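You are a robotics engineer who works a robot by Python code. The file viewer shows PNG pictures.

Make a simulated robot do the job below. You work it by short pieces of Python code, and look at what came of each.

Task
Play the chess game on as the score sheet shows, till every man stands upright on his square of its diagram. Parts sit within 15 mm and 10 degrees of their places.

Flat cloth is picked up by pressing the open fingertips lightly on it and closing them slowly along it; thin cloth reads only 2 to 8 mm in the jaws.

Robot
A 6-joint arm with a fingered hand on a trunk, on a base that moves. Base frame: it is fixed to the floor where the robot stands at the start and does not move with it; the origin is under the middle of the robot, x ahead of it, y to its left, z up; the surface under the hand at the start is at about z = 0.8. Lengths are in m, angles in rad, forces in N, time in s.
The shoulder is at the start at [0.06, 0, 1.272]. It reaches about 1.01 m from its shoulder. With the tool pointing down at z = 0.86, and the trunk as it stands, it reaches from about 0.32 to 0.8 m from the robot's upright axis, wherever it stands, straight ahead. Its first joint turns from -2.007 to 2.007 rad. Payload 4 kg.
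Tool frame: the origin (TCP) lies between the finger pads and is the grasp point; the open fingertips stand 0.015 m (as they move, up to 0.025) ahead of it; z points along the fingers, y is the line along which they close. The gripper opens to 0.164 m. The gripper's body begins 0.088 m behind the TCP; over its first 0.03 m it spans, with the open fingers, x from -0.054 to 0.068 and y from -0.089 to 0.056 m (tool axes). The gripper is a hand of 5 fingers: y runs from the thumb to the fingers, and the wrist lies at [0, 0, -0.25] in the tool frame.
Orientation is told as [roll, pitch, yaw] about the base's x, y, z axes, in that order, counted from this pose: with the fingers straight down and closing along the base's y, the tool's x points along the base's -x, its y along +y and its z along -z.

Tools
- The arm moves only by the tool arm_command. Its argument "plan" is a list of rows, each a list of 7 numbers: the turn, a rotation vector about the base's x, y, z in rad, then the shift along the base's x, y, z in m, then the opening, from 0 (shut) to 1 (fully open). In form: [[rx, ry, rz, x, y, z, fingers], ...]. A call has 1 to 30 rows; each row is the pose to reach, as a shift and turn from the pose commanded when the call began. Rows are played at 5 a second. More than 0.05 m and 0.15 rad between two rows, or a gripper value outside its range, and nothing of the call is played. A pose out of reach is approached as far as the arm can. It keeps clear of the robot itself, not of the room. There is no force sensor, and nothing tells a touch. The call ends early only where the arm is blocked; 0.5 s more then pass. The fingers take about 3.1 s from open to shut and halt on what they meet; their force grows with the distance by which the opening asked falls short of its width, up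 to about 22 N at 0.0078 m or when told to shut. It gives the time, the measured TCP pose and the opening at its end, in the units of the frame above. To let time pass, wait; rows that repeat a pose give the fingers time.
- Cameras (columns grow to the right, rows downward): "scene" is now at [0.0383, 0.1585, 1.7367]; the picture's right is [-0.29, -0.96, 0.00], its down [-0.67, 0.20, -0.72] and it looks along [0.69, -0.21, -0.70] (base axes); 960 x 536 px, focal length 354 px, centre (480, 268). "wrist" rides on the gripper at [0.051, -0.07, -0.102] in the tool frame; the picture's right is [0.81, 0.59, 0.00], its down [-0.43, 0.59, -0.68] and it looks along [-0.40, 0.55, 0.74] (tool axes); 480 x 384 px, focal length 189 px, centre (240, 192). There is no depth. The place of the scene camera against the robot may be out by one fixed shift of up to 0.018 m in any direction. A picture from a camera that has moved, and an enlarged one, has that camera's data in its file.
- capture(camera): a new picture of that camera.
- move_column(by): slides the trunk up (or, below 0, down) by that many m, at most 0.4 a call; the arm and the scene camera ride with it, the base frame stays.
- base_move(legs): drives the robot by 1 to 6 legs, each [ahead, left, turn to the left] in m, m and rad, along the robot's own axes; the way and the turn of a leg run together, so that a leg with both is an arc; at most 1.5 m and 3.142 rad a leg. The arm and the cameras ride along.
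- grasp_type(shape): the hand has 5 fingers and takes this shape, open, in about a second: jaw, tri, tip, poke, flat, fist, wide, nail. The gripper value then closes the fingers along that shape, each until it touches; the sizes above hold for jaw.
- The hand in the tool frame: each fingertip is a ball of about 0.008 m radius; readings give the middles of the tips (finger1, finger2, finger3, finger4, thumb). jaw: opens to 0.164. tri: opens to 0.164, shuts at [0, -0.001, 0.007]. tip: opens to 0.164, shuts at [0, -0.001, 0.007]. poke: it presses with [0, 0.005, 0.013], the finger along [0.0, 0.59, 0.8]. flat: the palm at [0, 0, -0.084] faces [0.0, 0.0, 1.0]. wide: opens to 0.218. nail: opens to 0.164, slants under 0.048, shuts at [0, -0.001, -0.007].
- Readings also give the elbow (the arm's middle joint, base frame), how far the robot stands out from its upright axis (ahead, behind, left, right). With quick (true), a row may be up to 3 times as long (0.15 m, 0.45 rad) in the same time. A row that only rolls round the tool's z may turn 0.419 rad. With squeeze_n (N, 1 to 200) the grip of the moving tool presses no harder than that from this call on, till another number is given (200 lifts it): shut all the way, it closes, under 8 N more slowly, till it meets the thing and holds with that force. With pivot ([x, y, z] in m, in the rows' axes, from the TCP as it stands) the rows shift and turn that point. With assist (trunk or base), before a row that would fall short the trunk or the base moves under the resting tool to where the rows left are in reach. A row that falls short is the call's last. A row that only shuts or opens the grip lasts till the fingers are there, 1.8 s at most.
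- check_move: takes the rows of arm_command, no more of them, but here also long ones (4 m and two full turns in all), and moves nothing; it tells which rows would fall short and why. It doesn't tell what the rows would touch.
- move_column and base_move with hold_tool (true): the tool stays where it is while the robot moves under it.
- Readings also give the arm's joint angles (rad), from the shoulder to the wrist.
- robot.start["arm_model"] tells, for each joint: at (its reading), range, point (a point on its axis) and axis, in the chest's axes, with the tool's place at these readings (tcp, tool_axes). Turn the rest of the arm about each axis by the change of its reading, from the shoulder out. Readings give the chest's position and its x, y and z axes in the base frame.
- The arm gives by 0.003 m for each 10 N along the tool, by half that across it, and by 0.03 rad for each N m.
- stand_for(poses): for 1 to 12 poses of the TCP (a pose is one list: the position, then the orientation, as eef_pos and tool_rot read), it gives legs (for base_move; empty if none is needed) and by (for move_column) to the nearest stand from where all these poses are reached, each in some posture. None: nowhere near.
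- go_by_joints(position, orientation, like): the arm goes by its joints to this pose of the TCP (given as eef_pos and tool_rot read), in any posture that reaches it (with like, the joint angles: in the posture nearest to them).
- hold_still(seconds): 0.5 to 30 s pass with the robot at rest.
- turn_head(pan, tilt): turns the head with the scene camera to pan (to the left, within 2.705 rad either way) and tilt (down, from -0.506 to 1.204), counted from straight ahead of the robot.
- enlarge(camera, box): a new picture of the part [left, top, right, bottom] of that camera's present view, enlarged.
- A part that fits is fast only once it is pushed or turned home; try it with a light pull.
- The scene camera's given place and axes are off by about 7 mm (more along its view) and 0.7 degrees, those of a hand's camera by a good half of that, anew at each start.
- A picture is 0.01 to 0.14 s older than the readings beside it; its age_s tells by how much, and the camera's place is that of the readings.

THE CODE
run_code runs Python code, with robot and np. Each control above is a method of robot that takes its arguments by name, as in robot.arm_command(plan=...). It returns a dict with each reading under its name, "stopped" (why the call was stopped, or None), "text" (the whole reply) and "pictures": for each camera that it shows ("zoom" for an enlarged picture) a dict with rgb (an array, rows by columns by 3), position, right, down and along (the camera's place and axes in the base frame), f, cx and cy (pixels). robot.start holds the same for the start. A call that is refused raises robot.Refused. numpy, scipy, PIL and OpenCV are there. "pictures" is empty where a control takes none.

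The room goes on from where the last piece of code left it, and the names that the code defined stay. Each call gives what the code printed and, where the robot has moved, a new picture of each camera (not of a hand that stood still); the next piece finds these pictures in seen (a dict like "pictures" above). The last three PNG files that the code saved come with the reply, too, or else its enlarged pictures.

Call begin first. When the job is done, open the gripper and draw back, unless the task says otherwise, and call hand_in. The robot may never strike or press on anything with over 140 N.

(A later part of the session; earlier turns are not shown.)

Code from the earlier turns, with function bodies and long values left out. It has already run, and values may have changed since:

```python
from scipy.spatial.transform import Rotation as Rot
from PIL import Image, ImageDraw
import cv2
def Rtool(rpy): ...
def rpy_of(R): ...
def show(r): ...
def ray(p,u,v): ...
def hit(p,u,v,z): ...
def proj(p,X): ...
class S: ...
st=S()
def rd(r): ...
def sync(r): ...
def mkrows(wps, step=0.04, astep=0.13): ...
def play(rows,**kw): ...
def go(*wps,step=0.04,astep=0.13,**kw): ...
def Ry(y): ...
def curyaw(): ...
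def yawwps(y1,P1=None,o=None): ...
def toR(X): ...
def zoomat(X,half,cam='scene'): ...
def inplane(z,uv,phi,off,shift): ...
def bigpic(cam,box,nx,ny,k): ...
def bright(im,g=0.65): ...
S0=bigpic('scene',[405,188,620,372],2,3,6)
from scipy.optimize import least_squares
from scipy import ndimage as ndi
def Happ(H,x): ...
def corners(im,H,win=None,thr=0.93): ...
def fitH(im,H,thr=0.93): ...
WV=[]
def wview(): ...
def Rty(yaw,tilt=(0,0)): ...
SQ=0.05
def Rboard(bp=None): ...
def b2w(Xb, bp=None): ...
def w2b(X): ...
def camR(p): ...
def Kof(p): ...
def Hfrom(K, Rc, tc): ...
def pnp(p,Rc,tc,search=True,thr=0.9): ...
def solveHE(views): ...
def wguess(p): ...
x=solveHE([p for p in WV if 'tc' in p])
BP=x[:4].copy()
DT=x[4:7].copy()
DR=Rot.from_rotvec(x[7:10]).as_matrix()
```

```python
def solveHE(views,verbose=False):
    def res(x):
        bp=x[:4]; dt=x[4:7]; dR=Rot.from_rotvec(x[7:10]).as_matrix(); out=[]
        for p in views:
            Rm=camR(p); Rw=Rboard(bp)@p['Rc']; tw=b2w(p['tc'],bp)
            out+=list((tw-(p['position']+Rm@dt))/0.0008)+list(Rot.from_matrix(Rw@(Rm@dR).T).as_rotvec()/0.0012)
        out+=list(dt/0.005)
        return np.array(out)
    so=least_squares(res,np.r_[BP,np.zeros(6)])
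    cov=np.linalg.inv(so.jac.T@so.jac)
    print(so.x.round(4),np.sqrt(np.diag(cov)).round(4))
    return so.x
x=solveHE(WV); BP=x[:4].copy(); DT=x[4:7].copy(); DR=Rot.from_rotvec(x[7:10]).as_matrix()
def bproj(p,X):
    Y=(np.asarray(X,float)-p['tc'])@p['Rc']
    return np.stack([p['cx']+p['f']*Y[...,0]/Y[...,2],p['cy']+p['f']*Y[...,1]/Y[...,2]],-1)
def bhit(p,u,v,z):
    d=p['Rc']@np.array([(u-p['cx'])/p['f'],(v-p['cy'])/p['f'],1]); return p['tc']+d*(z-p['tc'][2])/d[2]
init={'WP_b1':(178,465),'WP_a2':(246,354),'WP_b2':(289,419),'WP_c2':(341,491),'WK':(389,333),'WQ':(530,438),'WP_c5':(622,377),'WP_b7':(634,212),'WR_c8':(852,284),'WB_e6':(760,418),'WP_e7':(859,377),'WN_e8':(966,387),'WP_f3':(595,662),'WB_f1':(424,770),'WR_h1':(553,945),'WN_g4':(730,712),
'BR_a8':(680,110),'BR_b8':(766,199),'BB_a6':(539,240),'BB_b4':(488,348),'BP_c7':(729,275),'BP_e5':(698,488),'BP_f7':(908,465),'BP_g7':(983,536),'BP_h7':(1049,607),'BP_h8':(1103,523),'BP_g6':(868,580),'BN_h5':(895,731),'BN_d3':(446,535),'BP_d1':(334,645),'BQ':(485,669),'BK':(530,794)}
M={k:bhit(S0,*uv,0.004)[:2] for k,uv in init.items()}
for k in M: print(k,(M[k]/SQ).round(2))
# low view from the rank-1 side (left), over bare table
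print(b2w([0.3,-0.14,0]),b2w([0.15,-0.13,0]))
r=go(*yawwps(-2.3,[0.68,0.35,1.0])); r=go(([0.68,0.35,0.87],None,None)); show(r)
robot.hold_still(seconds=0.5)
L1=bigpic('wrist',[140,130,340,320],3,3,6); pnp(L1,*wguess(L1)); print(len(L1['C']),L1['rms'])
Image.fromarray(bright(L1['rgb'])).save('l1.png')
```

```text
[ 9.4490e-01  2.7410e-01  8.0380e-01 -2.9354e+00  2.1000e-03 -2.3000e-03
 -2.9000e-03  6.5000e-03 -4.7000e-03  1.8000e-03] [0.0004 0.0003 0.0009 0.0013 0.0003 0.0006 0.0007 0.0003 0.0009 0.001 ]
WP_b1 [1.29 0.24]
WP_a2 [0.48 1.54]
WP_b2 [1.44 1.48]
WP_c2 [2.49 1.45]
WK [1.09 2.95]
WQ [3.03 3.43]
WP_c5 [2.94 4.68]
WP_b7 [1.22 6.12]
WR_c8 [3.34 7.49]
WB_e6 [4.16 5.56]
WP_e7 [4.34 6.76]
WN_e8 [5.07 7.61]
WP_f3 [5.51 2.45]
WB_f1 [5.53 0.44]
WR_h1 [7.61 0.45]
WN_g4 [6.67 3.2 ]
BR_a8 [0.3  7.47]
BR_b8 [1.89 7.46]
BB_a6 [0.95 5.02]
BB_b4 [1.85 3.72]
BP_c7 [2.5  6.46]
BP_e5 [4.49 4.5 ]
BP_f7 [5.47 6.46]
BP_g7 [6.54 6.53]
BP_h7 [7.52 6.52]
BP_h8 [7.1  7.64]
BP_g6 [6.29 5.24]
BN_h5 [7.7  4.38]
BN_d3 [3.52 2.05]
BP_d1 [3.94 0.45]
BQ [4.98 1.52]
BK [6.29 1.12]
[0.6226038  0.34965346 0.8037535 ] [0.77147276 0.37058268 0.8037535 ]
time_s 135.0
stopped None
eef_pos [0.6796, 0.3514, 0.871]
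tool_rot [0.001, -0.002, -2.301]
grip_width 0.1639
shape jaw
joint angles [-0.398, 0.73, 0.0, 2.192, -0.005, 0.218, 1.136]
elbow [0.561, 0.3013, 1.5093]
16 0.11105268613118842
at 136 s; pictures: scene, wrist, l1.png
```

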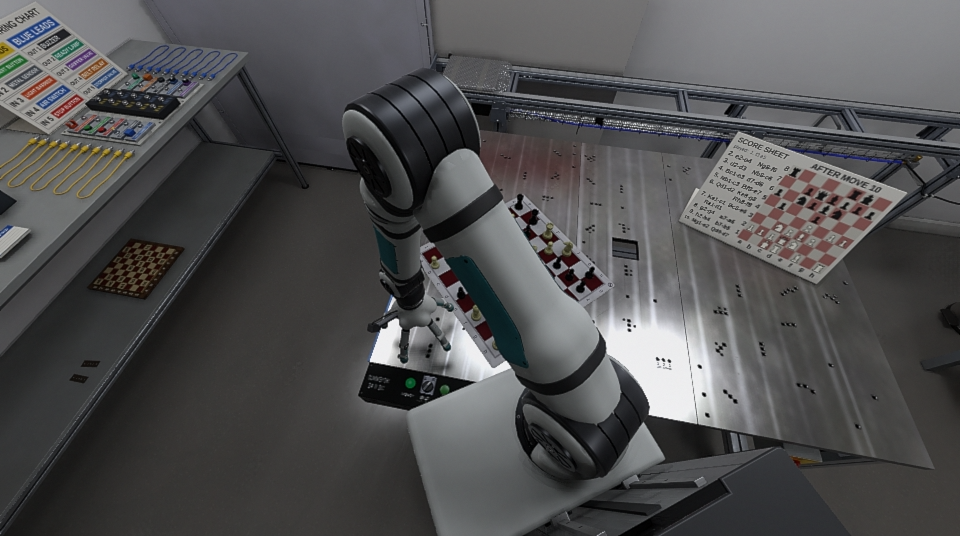

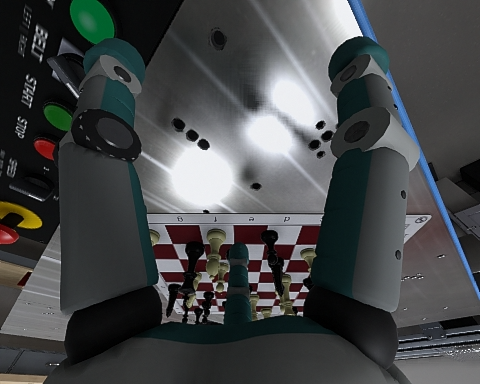

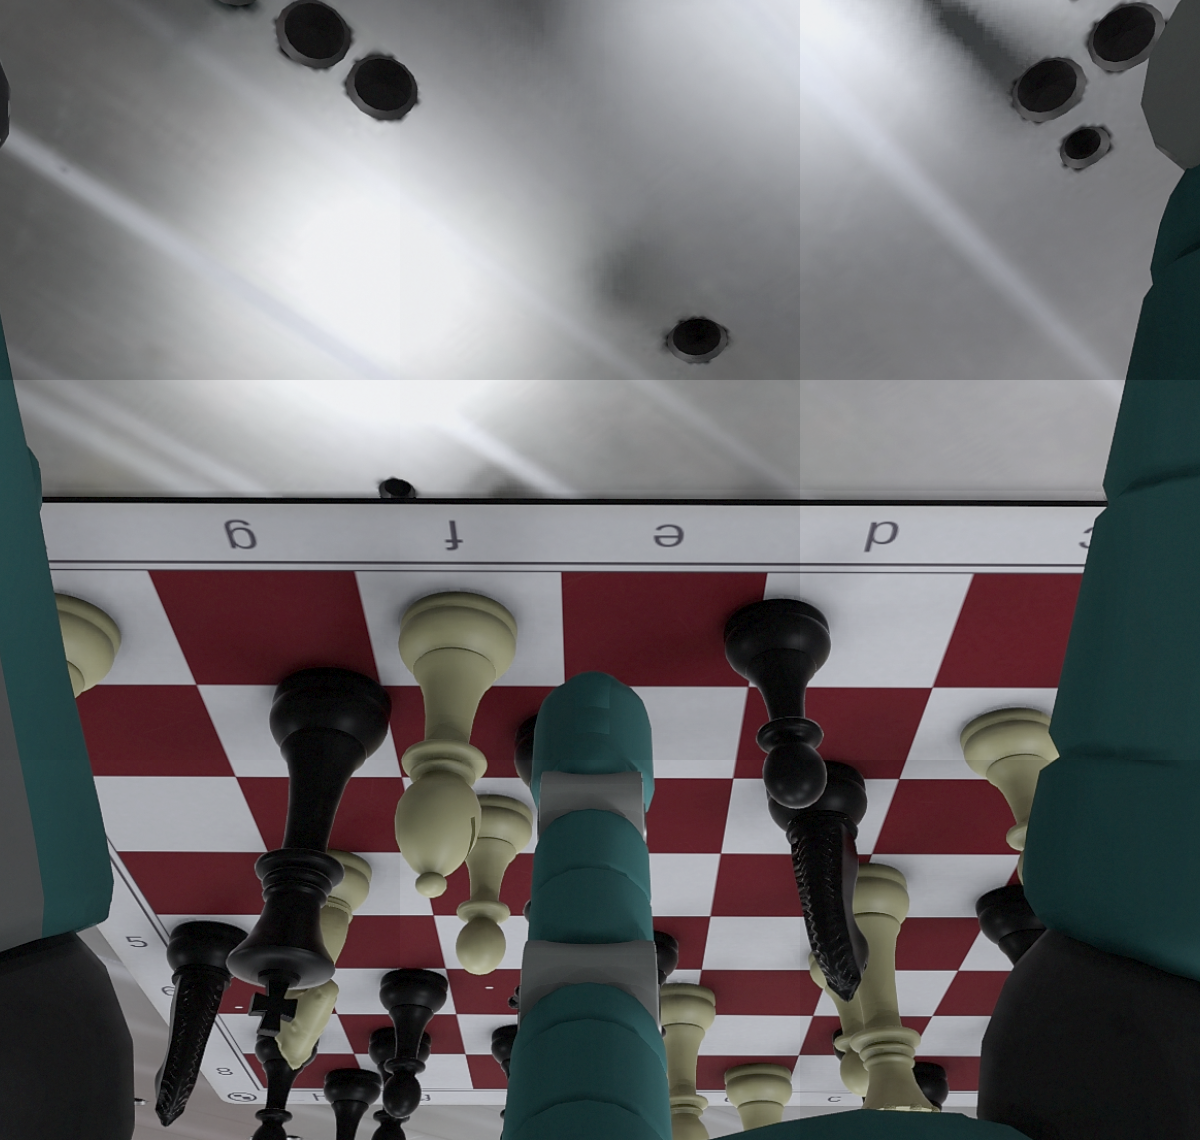

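```python
r=go(([0.68,0.35,1.02],None,None))
LV=[L1]
def lowview(Pb,lookb,z=0.88):
    Pw=b2w([*Pb,0]); Lw=b2w([*lookb,0]); y=np.arctan2(*(Lw-Pw)[[1,0]])-0.94
    y=(y+4.9)%(2*np.pi)-4.9
    go(*yawwps(y,[Pw[0],Pw[1],1.02])); r=go(([Pw[0],Pw[1],z],None,None)); robot.hold_still(seconds=0.5)
    L=bigpic('wrist',[140,170,340,325],3,3,6); q=pnp(L,*wguess(L)); print(r['joint angles'],q and (len(L['C']),L['rms']))
    LV.append(L); go(([Pw[0],Pw[1],1.02],None,None)); return L
L2=lowview([0.2,0.50],[0.21,0.3])
L3=lowview([0.51,0.13],[0.3,0.16])
Image.fromarray(bright(L2['rgb'])[::-1,::-1]).save('l2.png');Image.fromarray(bright(L3['rgb'])[::-1,::-1]).save('l3.png')
```

```text
time_s: 143.3
eef_pos: [0.845, -0.2332, 1.0225]
tool_rot: [0.003, 0.011, 0.755]
grip_width: 0.1639
shape: jaw
fingertips: [[0.0857, -0.0285, 0.0073], [0.0536, 0.0731, 0.0071], [-0.0533, 0.0731, 0.0073], [-0.0863, -0.0273, 0.0064], [-0.0002, -0.0897, 0.0069]]
joint angles: [0.686, 0.953, 0.0, 1.148, -0.01, 1.044, -3.004]
elbow: [0.5574, 0.0043, 1.4424]
out of reach, approached as far as the arm can: row 27 (row 27: joint 6 at its end (1 is at the shoulder); short by 0.024 m and 0.122 rad)
joints allow a turn about the tool's z of: [5.934, 0.0]
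trunk travel left (down, up): [-0.8, 0.19]
robot x, y, heading: [0.2577, 0.1974, 0.007]
stands out: [0.678, 0.32, 0.308, 0.548]
chest position: [0.2611, 0.197, 1.2709]
chest axes: [[1.0, 0.003, -0.0017], [-0.003, 1.0, 0.0008], [0.0017, -0.0008, 1.0]]
head pan, tilt: [-0.398, 1.0]
Traceback (most recent call last):
  File "code23", line 10, in <module>
    L2=lowview([0.2,0.50],[0.21,0.3])
  File "code23", line 7, in lowview
    go(*yawwps(y,[Pw[0],Pw[1],1.02])); r=go(([Pw[0],Pw[1],z],None,None)); robot.hold_still(seconds=0.5)
    ~~^^^^^^^^^^^^^^^^^^^^^^^^^^^^^^^
  File "code11", line 32, in go
    def go(*wps,step=0.04,astep=0.13,**kw): return play(mkrows(wps,step,astep),**kw)
                                                   ~~~~^^^^^^^^^^^^^^^^^^^^^^^^^^^^^
  File "code11", line 29, in play
    sync(r); print(r['text']); raise RuntimeError('stopped %s err %s'%(r['stopped'],err))
                               ^^^^^^^^^^^^^^^^^^^^^^^^^^^^^^^^^^^^^^^^^^^^^^^^^^^^^^^^^^
RuntimeError: stopped None err [-0.006545    0.02310522  0.0025    ]
at 143 s; pictures: scene, wrist
```

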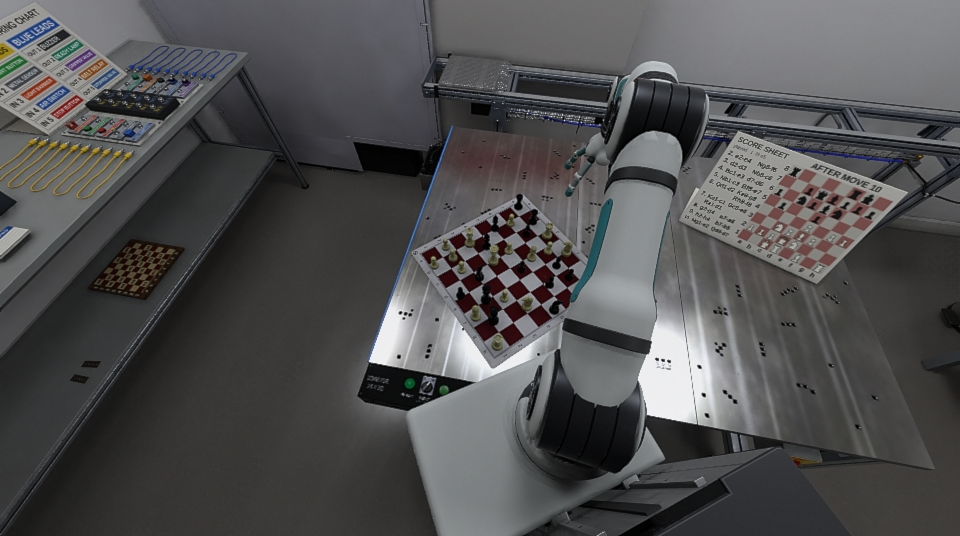

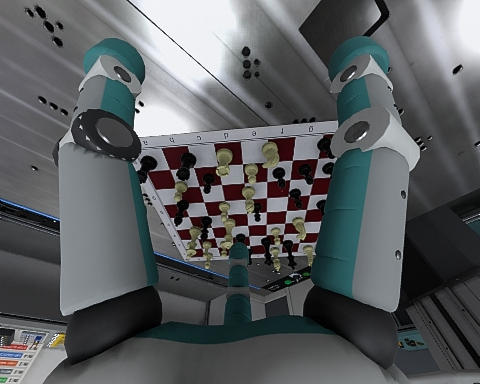

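```python
SH=np.array([0.2597+0.0587,0.1981-0.0016])
def az(P): return np.arctan2(P[1]-SH[1],P[0]-SH[0])
def yawrange(P,m=2.88): return az(P)-np.pi/2-m, az(P)-np.pi/2+m
def lowview(Pb,lookb,z=0.88):
    Pw=b2w([*Pb,0]); Lw=b2w([*lookb,0]); y=np.arctan2(*(Lw-Pw)[[1,0]])-0.94
    lo,hi=yawrange(Pw); y=(y-lo+0.26)%(2*np.pi)+lo-0.26; y=np.clip(y,lo,hi)
    go(*yawwps(y,[Pw[0],Pw[1],1.02])); r=go(([Pw[0],Pw[1],z],None,None)); robot.hold_still(seconds=0.5)
    L=bigpic('wrist',[140,170,340,325],3,3,6); q=pnp(L,*wguess(L)); print(r['joint angles'],q and (len(L['C']),L['rms']))
    LV.append(L); go(([Pw[0],Pw[1],1.02],None,None)); return L
L2=lowview([0.27,0.50],[0.2,0.3])
L3=lowview([0.51,0.13],[0.3,0.17])
Image.fromarray(bright(L2['rgb'])[::-1,::-1]).save('l2.png');Image.fromarray(bright(L3['rgb'])[::-1,::-1]).save('l3.png')
```

```text
[0.794, 1.148, 0.0, 1.183, 0.003, 0.81, -2.871] (16, np.float64(0.21658810860209762))
time_s: 150.3
eef_pos: [0.5304, -0.0137, 1.0191]
tool_rot: [-0.004, -0.005, -0.664]
grip_width: 0.1639
shape: jaw
fingertips: [[0.0857, -0.0285, 0.0073], [0.0536, 0.0731, 0.0071], [-0.0533, 0.0731, 0.0073], [-0.0863, -0.0273, 0.0064], [-0.0002, -0.0897, 0.0069]]
joint angles: [0.792, 0.129, 0.0, 2.559, -0.003, 0.449, -1.693]
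elbow: [0.3794, 0.136, 1.6146]
out of reach, approached as far as the arm can: row 10 (row 10: joint 3 at its end (1 is at the shoulder); short by 0.007 m and 0.017 rad)
joints allow a turn about the tool's z of: [4.712, -1.222]
trunk travel left (down, up): [-0.8, 0.19]
robot x, y, heading: [0.2577, 0.1974, 0.007]
stands out: [0.367, 0.32, 0.308, 0.311]
chest position: [0.2596, 0.1983, 1.272]
chest axes: [[1.0, 0.003, -0.0004], [-0.003, 1.0, -0.0001], [0.0004, 0.0001, 1.0]]
head pan, tilt: [-0.398, 1.0]
Traceback (most recent call last):
  File "code24", line 12, in <module>
    L3=lowview([0.51,0.13],[0.3,0.17])
  File "code24", line 8, in lowview
    go(*yawwps(y,[Pw[0],Pw[1],1.02])); r=go(([Pw[0],Pw[1],z],None,None)); robot.hold_still(seconds=0.5)
    ~~^^^^^^^^^^^^^^^^^^^^^^^^^^^^^^^
  File "code11", line 32, in go
    def go(*wps,step=0.04,astep=0.13,**kw): return play(mkrows(wps,step,astep),**kw)
                                                   ~~~~^^^^^^^^^^^^^^^^^^^^^^^^^^^^^
  File "code11", line 29, in play
    sync(r); print(r['text']); raise RuntimeError('stopped %s err %s'%(r['stopped'],err))
                               ^^^^^^^^^^^^^^^^^^^^^^^^^^^^^^^^^^^^^^^^^^^^^^^^^^^^^^^^^^
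RuntimeError: stopped None err [ 0.05805468 -0.0560712  -0.0009    ]
at 150 s; pictures: scene, wrist, 240_zoom.png, 241_zoom.png, 242_zoom.png
```

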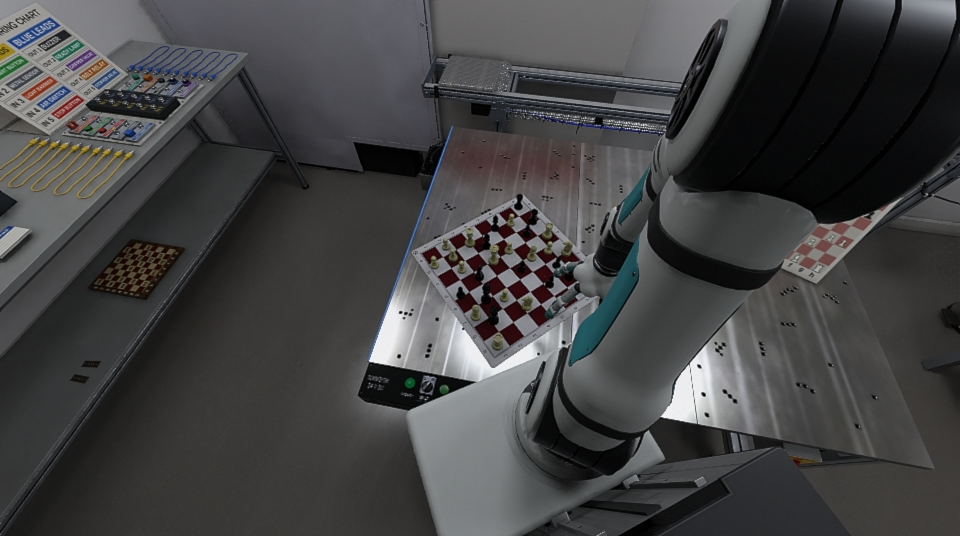

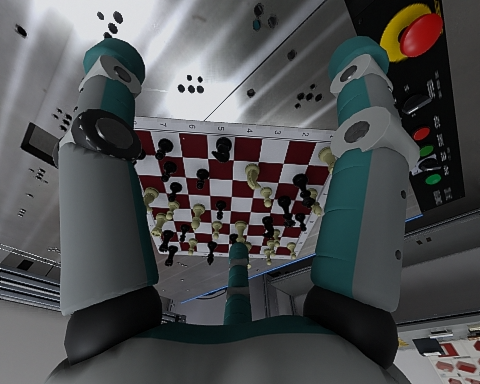

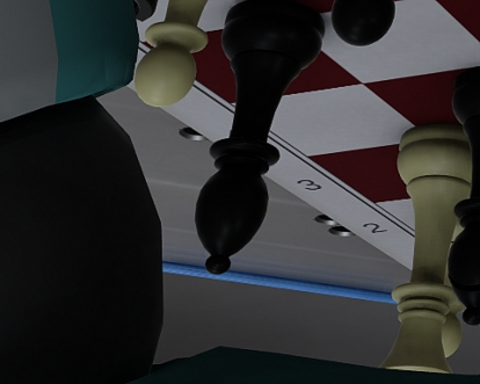

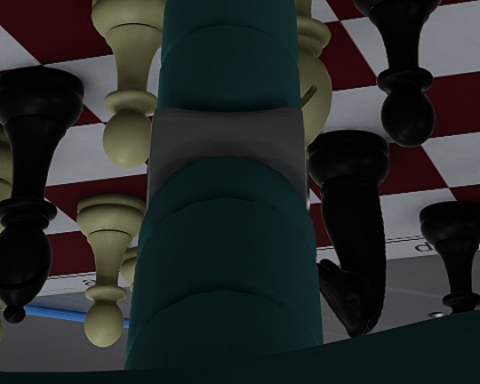

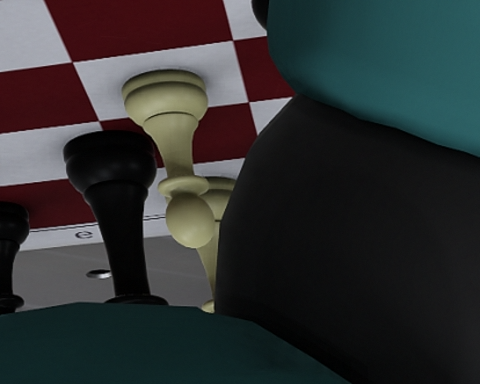

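```python
def play(rows,check=True,**kw):
    r=None
    for i in range(0,len(rows),30):
        ch=rows[i:i+30]
        plan=[[*map(float,Rot.from_matrix(R@st.R.T).as_rotvec()),*map(float,P-st.P),float(o)] for P,R,o in ch]
        if check:
            t=robot.check_move(plan=plan)['text']
            if 'every row is in reach' not in t: print(t); raise RuntimeError('not in reach')
        r=robot.arm_command(plan=plan,**kw)
        st.r=r; st.o=ch[-1][2]
        err=np.array(r['eef_pos'])-ch[-1][0]
        if r['stopped'] or np.linalg.norm(err)>0.008 or 'out of reach' in r['text']:
            sync(r); print(r['text']); raise RuntimeError('stopped %s err %s'%(r['stopped'],err))
        st.P,st.R=ch[-1][0].copy(),ch[-1][1].copy(); st.err=err
    return r
r=go(*yawwps(-0.35,[0.55,-0.05,1.02])); r=go(([0.55,-0.05,0.94],None,None)); robot.hold_still(seconds=0.5)
L3=bigpic('wrist',[140,130,340,325],3,3,6); pnp(L3,*wguess(L3)); print(len(L3['C']),L3['rms'])
r=go(([0.6,-0.05,1.02],None,None))
def rectify(p,xy,hw=0.025,z0=-0.01,z1=0.095,res=0.0002,grid=True):
    d=np.array(xy)-p['tc'][:2]; d/=np.linalg.norm(d); e=np.array([d[1],-d[0],0])
    a=np.arange(-hw,hw,res); b=np.arange(z1,z0,-res); A,B=np.meshgrid(a,b)
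    X=np.array([*xy,0])+A[...,None]*e+B[...,None]*np.array([0,0,1.])
    uv=(bproj(p,X)-0.5).astype(np.float32)
    im=bright(cv2.remap(p['rgb'],uv[...,0],uv[...,1],cv2.INTER_LINEAR),0.55).copy()
    if grid:
        ov=im.copy()
        for zz in range(0,100,10):
            y=int((z1-zz/1000)/res); cv2.line(ov,(0,y),(im.shape[1],y),(0,255,255),1); cv2.putText(im,str(zz),(2,y-2),0,0.4,(0,255,255))
        for xx in range(-20,21,10):
            x=int((hw+xx/1000)/res); cv2.line(ov,(x,0),(x,im.shape[0]),(0,255,255),1)
        im=(0.65*im+0.35*ov).astype(np.uint8)
    return im
row1=[rectify(L1,M[k]) for k in ['BK','WB_f1','BP_d1']]+[rectify(L2,M[k]) for k in ['WR_c8','WN_e8','WP_e7']]
row2=[rectify(L3,M[k]) for k in ['WQ','BQ','WN_g4','BN_h5','BN_d3','WK']]
Image.fromarray(np.vstack([np.hstack(row1),np.hstack(row2)])).save('prof.png')
```

```text
22 0.1878191368390224
at 154 s; pictures: scene, wrist, prof.png
```

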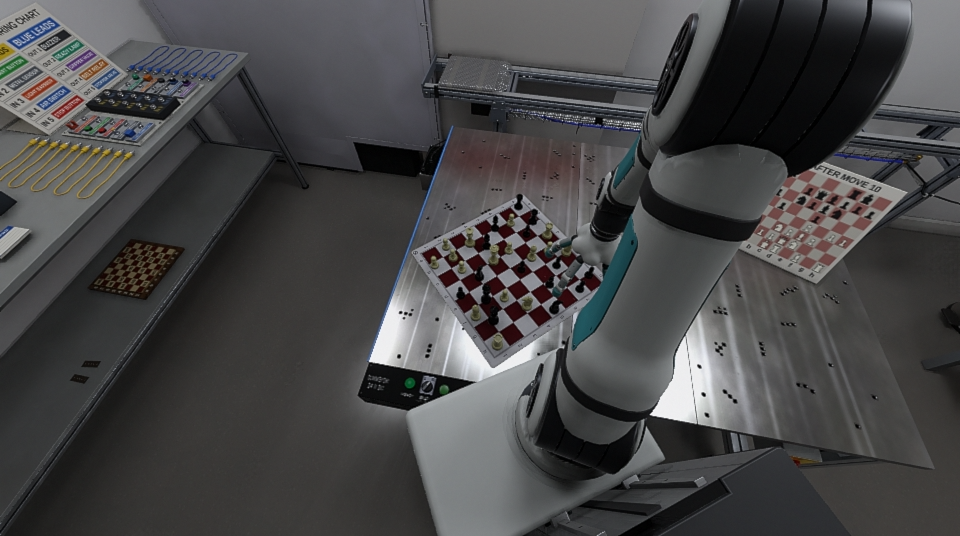

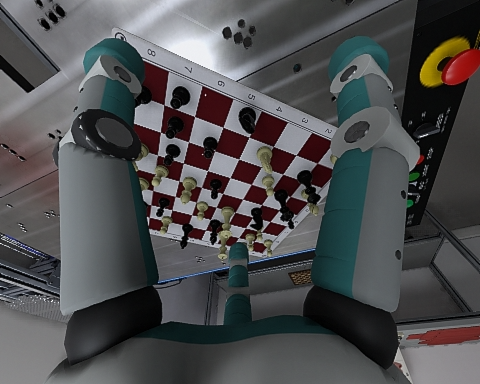

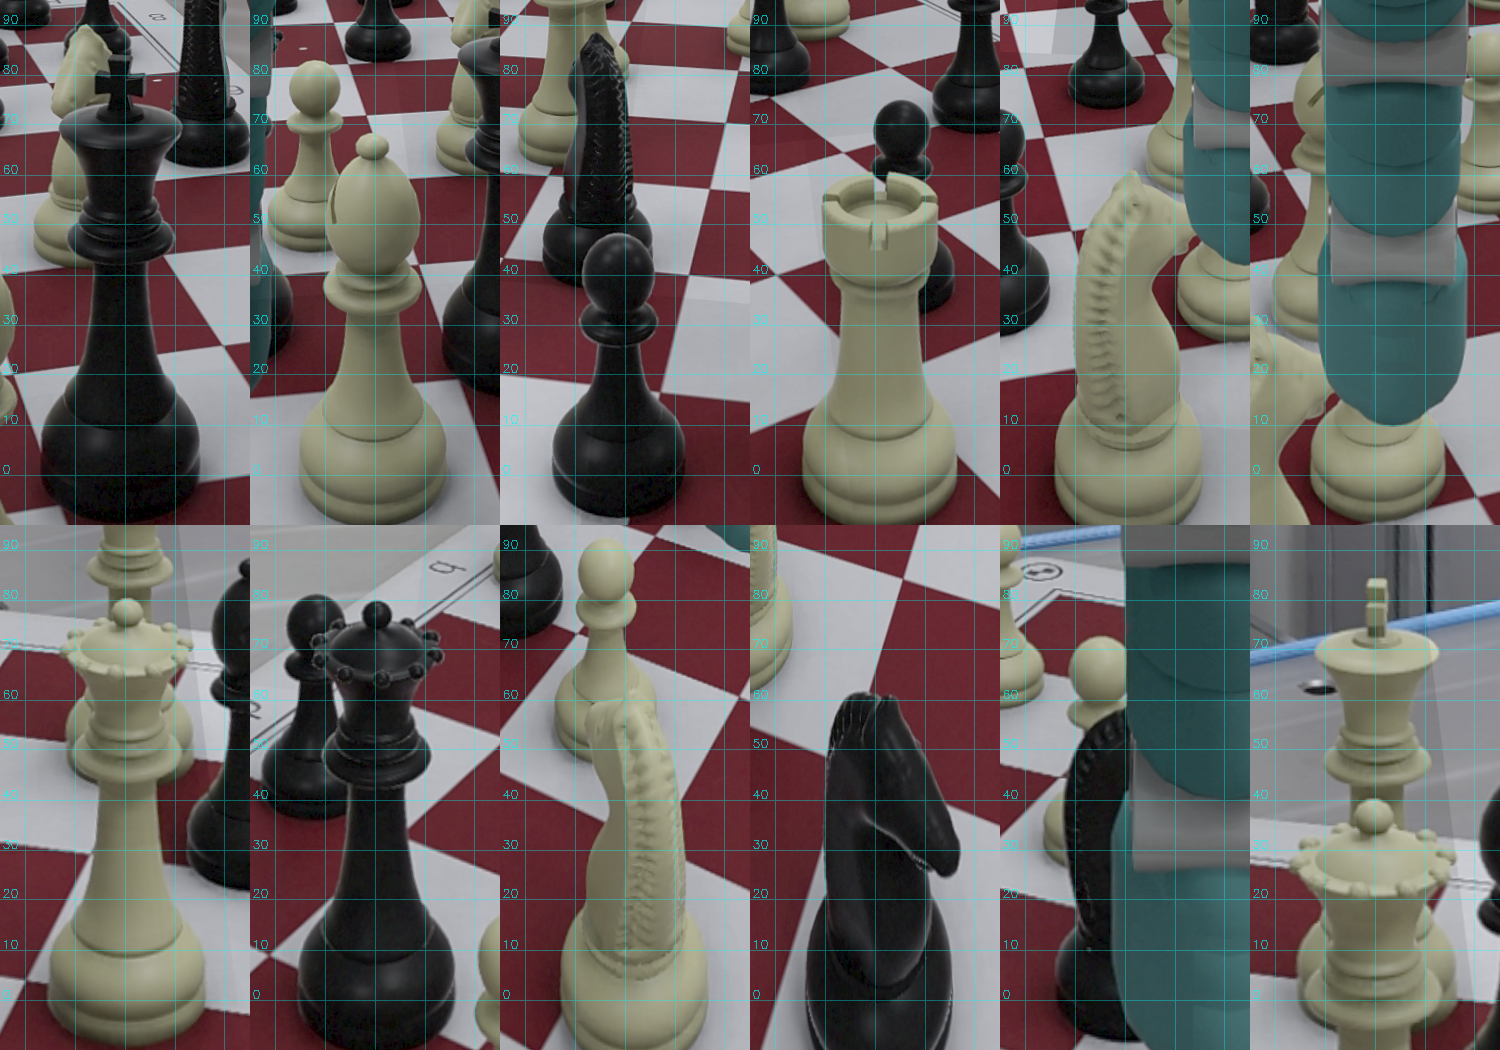

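```python
def sph(zc,r,a0=-80,a1=90,n=9): return [(zc+r*np.sin(a),r*np.cos(a)) for a in np.radians(np.linspace(a0,a1,n))]
PROF={
'P':[(0,13.0),(2.5,13.2),(5.5,13.2),(8.5,11.8),(11.5,8.7),(14,7),(18,5.4),(23,4.5),(28.5,4.1),(29.5,7.2),(30.5,7.7),(31.5,7),(33,4)]+sph(40,7.1,-55),
'B':[(0,14.5),(3,14.7),(6,14.7),(9.5,13.2),(13,10),(16,8.3),(20,7),(27,5.8),(35,5.3),(36.5,9.2),(37.5,9.7),(38.5,9),(41,7),(42.5,5.5),(45,7.5),(48,8.7),(51,8.9),(54,8.3),(57,6.9),(60,4.8),(62.5,2.5)]+sph(65.2,3.1,-40,90,6),
'R':[(0,15.1),(3,15.3),(6,15.3),(10,13.7),(13,11),(17,9.5),(22,8.5),(30,7.9),(39,7.6),(41,9.5),(44,9.6),(45.5,11.4),(54,11.5)],
'K':[(0,15.7),(3,15.9),(7,15.9),(11,14.2),(15,11),(19,9),(25,7.5),(34,6),(45,5.2),(46.5,10),(47.5,10.7),(48.5,10),(51,8),(53.5,7.8),(55,6.4),(59,6.8),(63,8),(66.5,9.8),(69,12.2),(70.5,11.8),(72.5,6),(73,2.5),(83,2.5)],
'Q':[(0,15.4),(3,15.6),(7,15.6),(11,14),(15,11),(19,9),(25,7.5),(34,6.2),(46,5.5),(48,10.3),(49,11),(50,10.3),(53,8.3),(55,8),(57,6.8),(61,7.4),(65,9),(68,11),(70,12.6),(71.5,12),(73,6)]+sph(77,3,-40,90,6),
'N':[(0,14.5),(3,14.7),(6,14.7),(9.5,13.4),(12,11.3),(14,10.5)]}
PROF={k:np.array(v)/1000 for k,v in PROF.items()}
HT={'P':.047,'B':.068,'R':.054,'K':.083,'Q':.080,'N':.058}
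CA=np.linspace(0,2*np.pi,36,endpoint=False)
def sil(p,xy,t,box,ss=3,prof=None,T=None):
    pr=PROF[t] if prof is None else prof
    X=np.stack([pr[:,1,None]*np.cos(CA),pr[:,1,None]*np.sin(CA),np.repeat(pr[:,0,None],36,1)],-1)
    if T is not None: X=X@T.T
    X=X+np.array([xy[0],xy[1],xy[2] if len(xy)>2 else 0])
    uv=(bproj(p,X)-box[:2])*ss-0.5
    im=np.zeros(((box[3]-box[1])*ss,(box[2]-box[0])*ss),np.uint8)
    for i in range(len(pr)-1):
        h=cv2.convexHull(np.round(uv[i:i+2].reshape(-1,2)*8).astype(np.int32)); cv2.fillConvexPoly(im,h,255,cv2.LINE_8,3)
    return cv2.resize(im,None,fx=1/ss,fy=1/ss,interpolation=cv2.INTER_AREA).astype(np.float32)/255
def cmask(im,col):
    f=cv2.GaussianBlur(im.astype(np.float32),(0,0),0.6); R,G,B=f[...,0],f[...,1],f[...,2]
    sg=lambda x:np.clip(x+0.5,0,1)
    if col=='W': return sg(((G-B)/(G+6)-0.10)/0.14)*sg((G/(R+1)-0.72)/0.3)*sg((G-20)/10)*sg((R/(G+1)-0.75)/0.1)
    ref=np.percentile(G,92)
    return sg((0.45*max(ref,90)-G)/40)*sg((18-np.abs(R-G))/20)
def pbox(p,xy,t,m=14):
    X=np.array([[xy[0]+a,xy[1]+b,z] for a in (-.017,.017) for b in (-.017,.017) for z in (0,HT[t])])
    uv=bproj(p,X); return np.r_[np.floor(uv.min(0))-m,np.ceil(uv.max(0))+m].astype(int)
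def crop(im,box):
    pad=400; I=cv2.copyMakeBorder(im,pad,pad,pad,pad,cv2.BORDER_CONSTANT,value=(128,128,128)); return I[box[1]+pad:box[3]+pad,box[0]+pad:box[2]+pad]
def locate(p,name,xy,rng=12):
    t=name[1]; xy=np.array(xy,float)
    for it in range(3):
        box=pbox(p,xy,t,rng+8); s_=sil(p,xy,t,box); m=cmask(crop(p['rgb'],box),name[0])
        k=s_-cv2.GaussianBlur(s_,(0,0),3)
        if t=='N':
            cuv=bproj(p,np.array([*xy,0.005]))-box[:2]; d=bproj(p,np.array([*xy,0.03]))-box[:2]-cuv; d/=np.linalg.norm(d)
            yy,xx=np.mgrid[:s_.shape[0],:s_.shape[1]]; k*=((xx-cuv[0])*d[0]+(yy-cuv[1])*d[1]<4)
        cc=cv2.matchTemplate(m.astype(np.float32),k[rng:-rng,rng:-rng].astype(np.float32),cv2.TM_CCORR)
        j,i=np.unravel_index(cc.argmax(),cc.shape); du,dv=float(i-rng),float(j-rng)
        if 0<i<2*rng and 0<j<2*rng:
            du+=0.5*(cc[j,i-1]-cc[j,i+1])/(cc[j,i-1]-2*cc[j,i]+cc[j,i+1]); dv+=0.5*(cc[j-1,i]-cc[j+1,i])/(cc[j-1,i]-2*cc[j,i]+cc[j+1,i])
        zr=0.005 if t=='N' else HT[t]*0.45
        uv=bproj(p,np.array([*xy,zr])); xy=bhit(p,uv[0]+du,uv[1]+dv,zr)[:2]
        sc=cc.max()/(k*s_).sum()
    return xy,sc
def overlay(p,MM,fn=None,g=0.6):
    im=bright(p['rgb'],g).copy()
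    for k,xy in MM.items():
        box=pbox(p,xy,k[1]); 
        if box[2]<0 or box[3]<0 or box[0]>im.shape[1] or box[1]>im.shape[0] or box[2]-box[0]>900: continue
        s_=sil(p,xy,k[1],box)
        cs,_=cv2.findContours((s_>0.5).astype(np.uint8),cv2.RETR_EXTERNAL,cv2.CHAIN_APPROX_NONE)
        cv2.drawContours(im,[c_+box[:2] for c_ in cs],-1,(0,255,255),1)
    if fn: Image.fromarray(im).save(fn)
    return im
for k in M:
    xy,sc=locate(S0,k,M[k]); print(k,(xy/SQ).round(3),((xy-M[k])*1000).round(1),round(float(sc),2)); M[k]=xy
overlay(S0,M,'ov.png'); overlay(WV[0],M,'ov2.png');
```

```text
WP_b1 [1.274 0.245] [-0.8  0.5] 0.95
WP_a2 [0.472 1.541] [-0.3  0.1] 0.94
WP_b2 [1.424 1.486] [-0.8  0.3] 0.86
WP_c2 [2.48  1.456] [-0.4  0.1] 0.97
WK [1.082 2.96 ] [-0.5  0.4] 0.93
WQ [3.014 3.435] [-0.9  0.5] 0.86
WP_c5 [2.939 4.687] [-0.2  0.5] 0.94
WP_b7 [1.218 6.134] [0.1 0.5] 0.92
WR_c8 [3.317 7.507] [-1.4  0.8] 0.89
WB_e6 [4.149 5.566] [-0.8  0.2] 0.91
WP_e7 [4.323 6.768] [-0.8  0.6] 0.92
WN_e8 [5.046 7.631] [-1.   1.1] 0.94
WP_f3 [5.489 2.461] [-1.1  0.7] 0.96
WB_f1 [5.516 0.445] [-0.9  0.4] 0.86
WR_h1 [7.567 0.473] [-1.9  1.3] 0.9
WN_g4 [6.632 3.234] [-1.7  1.7] 0.95
BR_a8 [0.316 7.452] [ 0.8 -0.8] 0.84
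BR_b8 [1.9   7.449] [ 0.6 -0.6] 0.79
BB_a6 [0.965 5.007] [ 0.7 -0.5] 0.81
BB_b4 [1.85  3.723] [0.2 0.3] 0.69
BP_c7 [2.521 6.433] [ 1.  -1.1] 0.78
BP_e5 [4.484 4.487] [-0.2 -0.5] 0.73
BP_f7 [5.466 6.469] [-0.3  0.4] 0.91
BP_g7 [6.528 6.533] [-0.7  0.1] 0.74
BP_h7 [7.505 6.527] [-0.8  0.2] 0.89
BP_h8 [7.096 7.637] [-0.5 -0.3] 0.8
BP_g6 [6.268 5.241] [-0.9  0.2] 0.83
BN_h5 [7.692 4.376] [-0.5 -0.3] 0.62
BN_d3 [3.515 2.047] [-0.1 -0.1] 0.66
BP_d1 [3.92  0.457] [-1.1  0.6] 0.74
BQ [4.976 1.525] [-0.1  0.4] 0.67
BK [6.269 1.135] [-1.1  0.6] 0.58
at 154 s; pictures: ov.png, ov2.png
```

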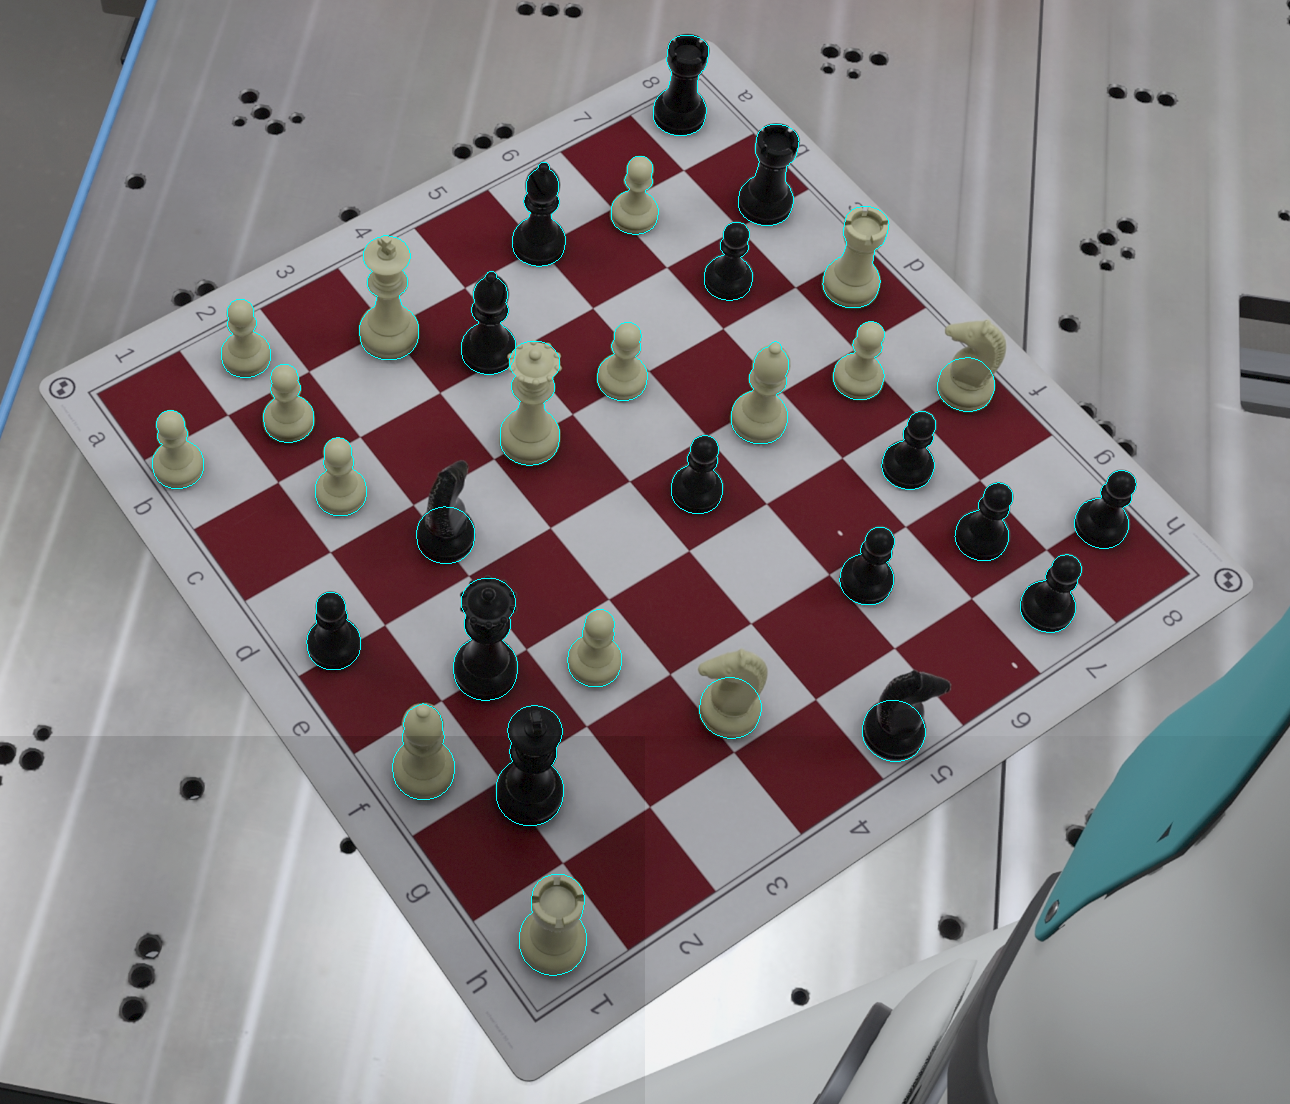

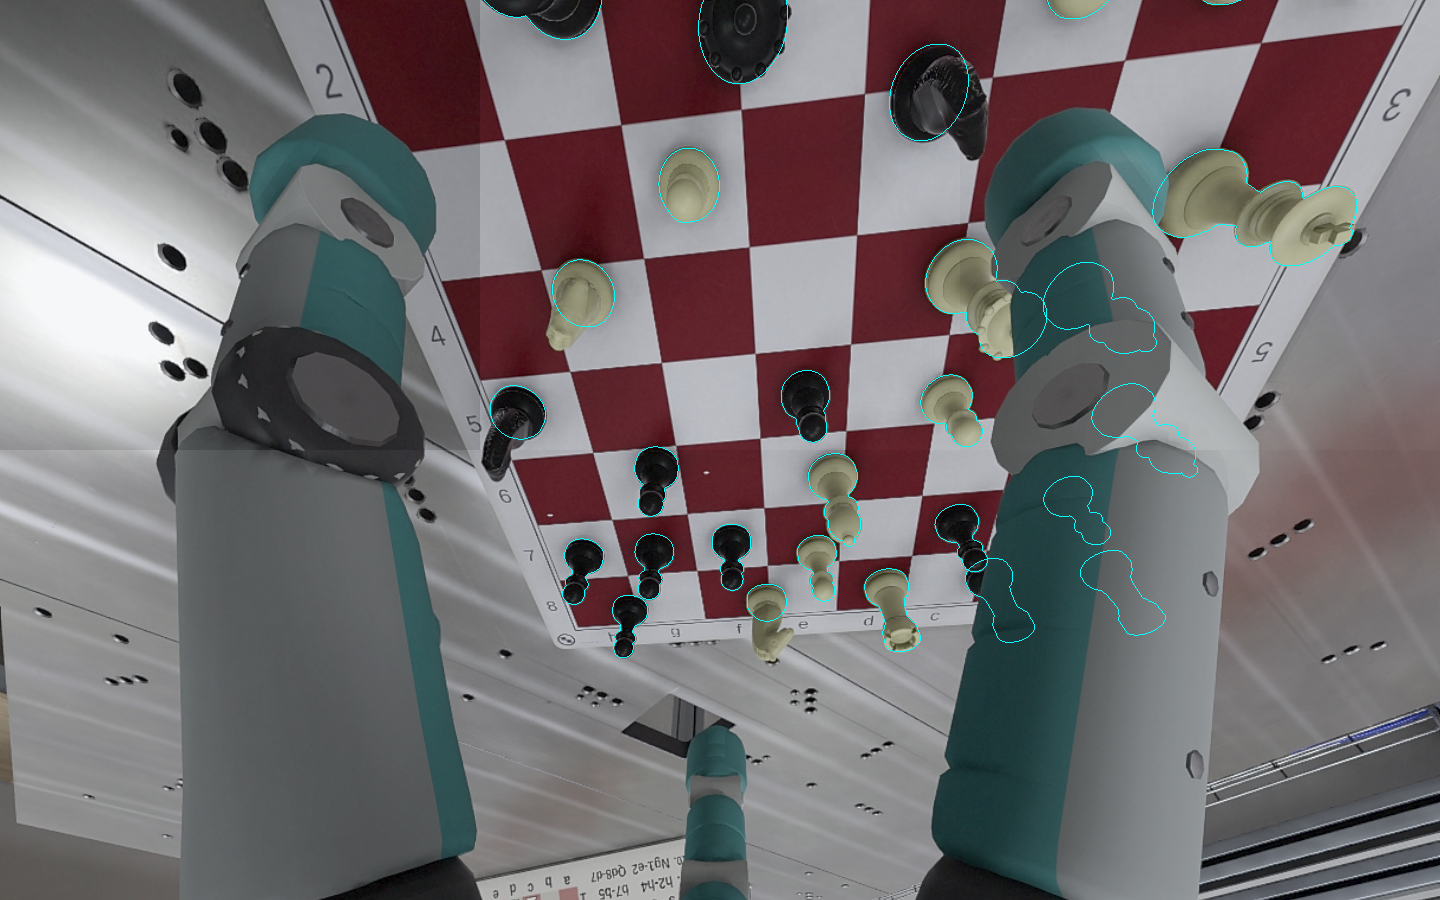

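```python
ALLV=[p for p in WV+[S0,L1,L2,L3] if 'tc' in p]
def carve(name,views):
    xy=M[name]; g=np.arange(-0.028,0.0281,0.001); gz=np.arange(0.0005,0.064,0.001)
    X=np.stack(np.meshgrid(g,g,gz,indexing='ij'),-1); Xw=X+np.array([*xy,0]); bad=np.zeros(X.shape[:3]); n=0
    for p in views:
        box=pbox(p,xy,'N',60); H_,W_=p['rgb'].shape[:2]
        b0=pbox(p,xy,'N',0)
        if b0[0]<0 or b0[1]<0 or b0[2]>W_ or b0[3]>H_ or ((Xw[0,0,0]-p['tc'])@p['Rc'])[2]<0.05: continue
        im=crop(p['rgb'],box); m=cmask(im,name[0])
        core=np.array([[*xy,z] for z in np.linspace(0.003,0.045,12)]); uv=bproj(p,core)-box[:2]
        if ndi.map_coordinates(cv2.GaussianBlur(m,(0,0),2),[uv[:,1],uv[:,0]],order=1).min()<0.45: continue
        f=im.astype(float); teal=(f[...,1]>f[...,0]*1.5+4)
        m=np.maximum(cv2.morphologyEx(m,cv2.MORPH_CLOSE,np.ones((5,5))),teal)
        uv=bproj(p,Xw)-box[:2]-0.5
        bad+=ndi.map_coordinates(m,[uv[...,1],uv[...,0]],order=1)<0.35; n+=1
    print(name,n)
    return X,bad
KN={}
ims=[]
for name in ['WN_g4','WN_e8','BN_h5','BN_d3']:
    X,bad=carve(name,ALLV); occ=bad<=(0 if name[0]=='W' else 1)
    lab,nn=ndi.label(occ); occ=lab==np.bincount(lab[lab>0]).argmax()
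    pts=X[occ]; hd=pts[(pts[:,2]>0.036)&(pts[:,2]<0.048)]
    far=hd[np.linalg.norm(hd[:,:2],axis=1)>0.014]; a=np.arctan2(*far[:,:2].mean(0)[::-1]); KN[name]=(pts,a)
    print(np.degrees(a),pts[:,2].max())
    row=[]
    for zi in [16,22,28,34,40,46,52]:
        sl=cv2.resize(occ[:,:,zi].T[::-1].astype(np.uint8)*200,None,fx=3.5,fy=3.5,interpolation=cv2.INTER_NEAREST)
        sl=cv2.warpAffine(sl,cv2.getRotationMatrix2D((100,100),-np.degrees(a),1),(200,200))
        for q in (30,65,100,135,170): sl[q,:]=np.maximum(sl[q,:]//2,90); sl[:,q]=np.maximum(sl[:,q]//2,90)
        cv2.putText(sl,str(zi),(3,15),0,0.5,255); row.append(sl)
    ims.append(np.hstack(row))
Image.fromarray(np.vstack(ims)).save('kn.png')
```

```text
WN_g4 9
-124.93543179274813 0.0615
WN_e8 9
-131.70634206678307 0.0605
BN_h5 8
67.49493273473297 0.0605
BN_d3 13
123.80689959843049 0.0635
at 154 s; pictures: kn.png
```

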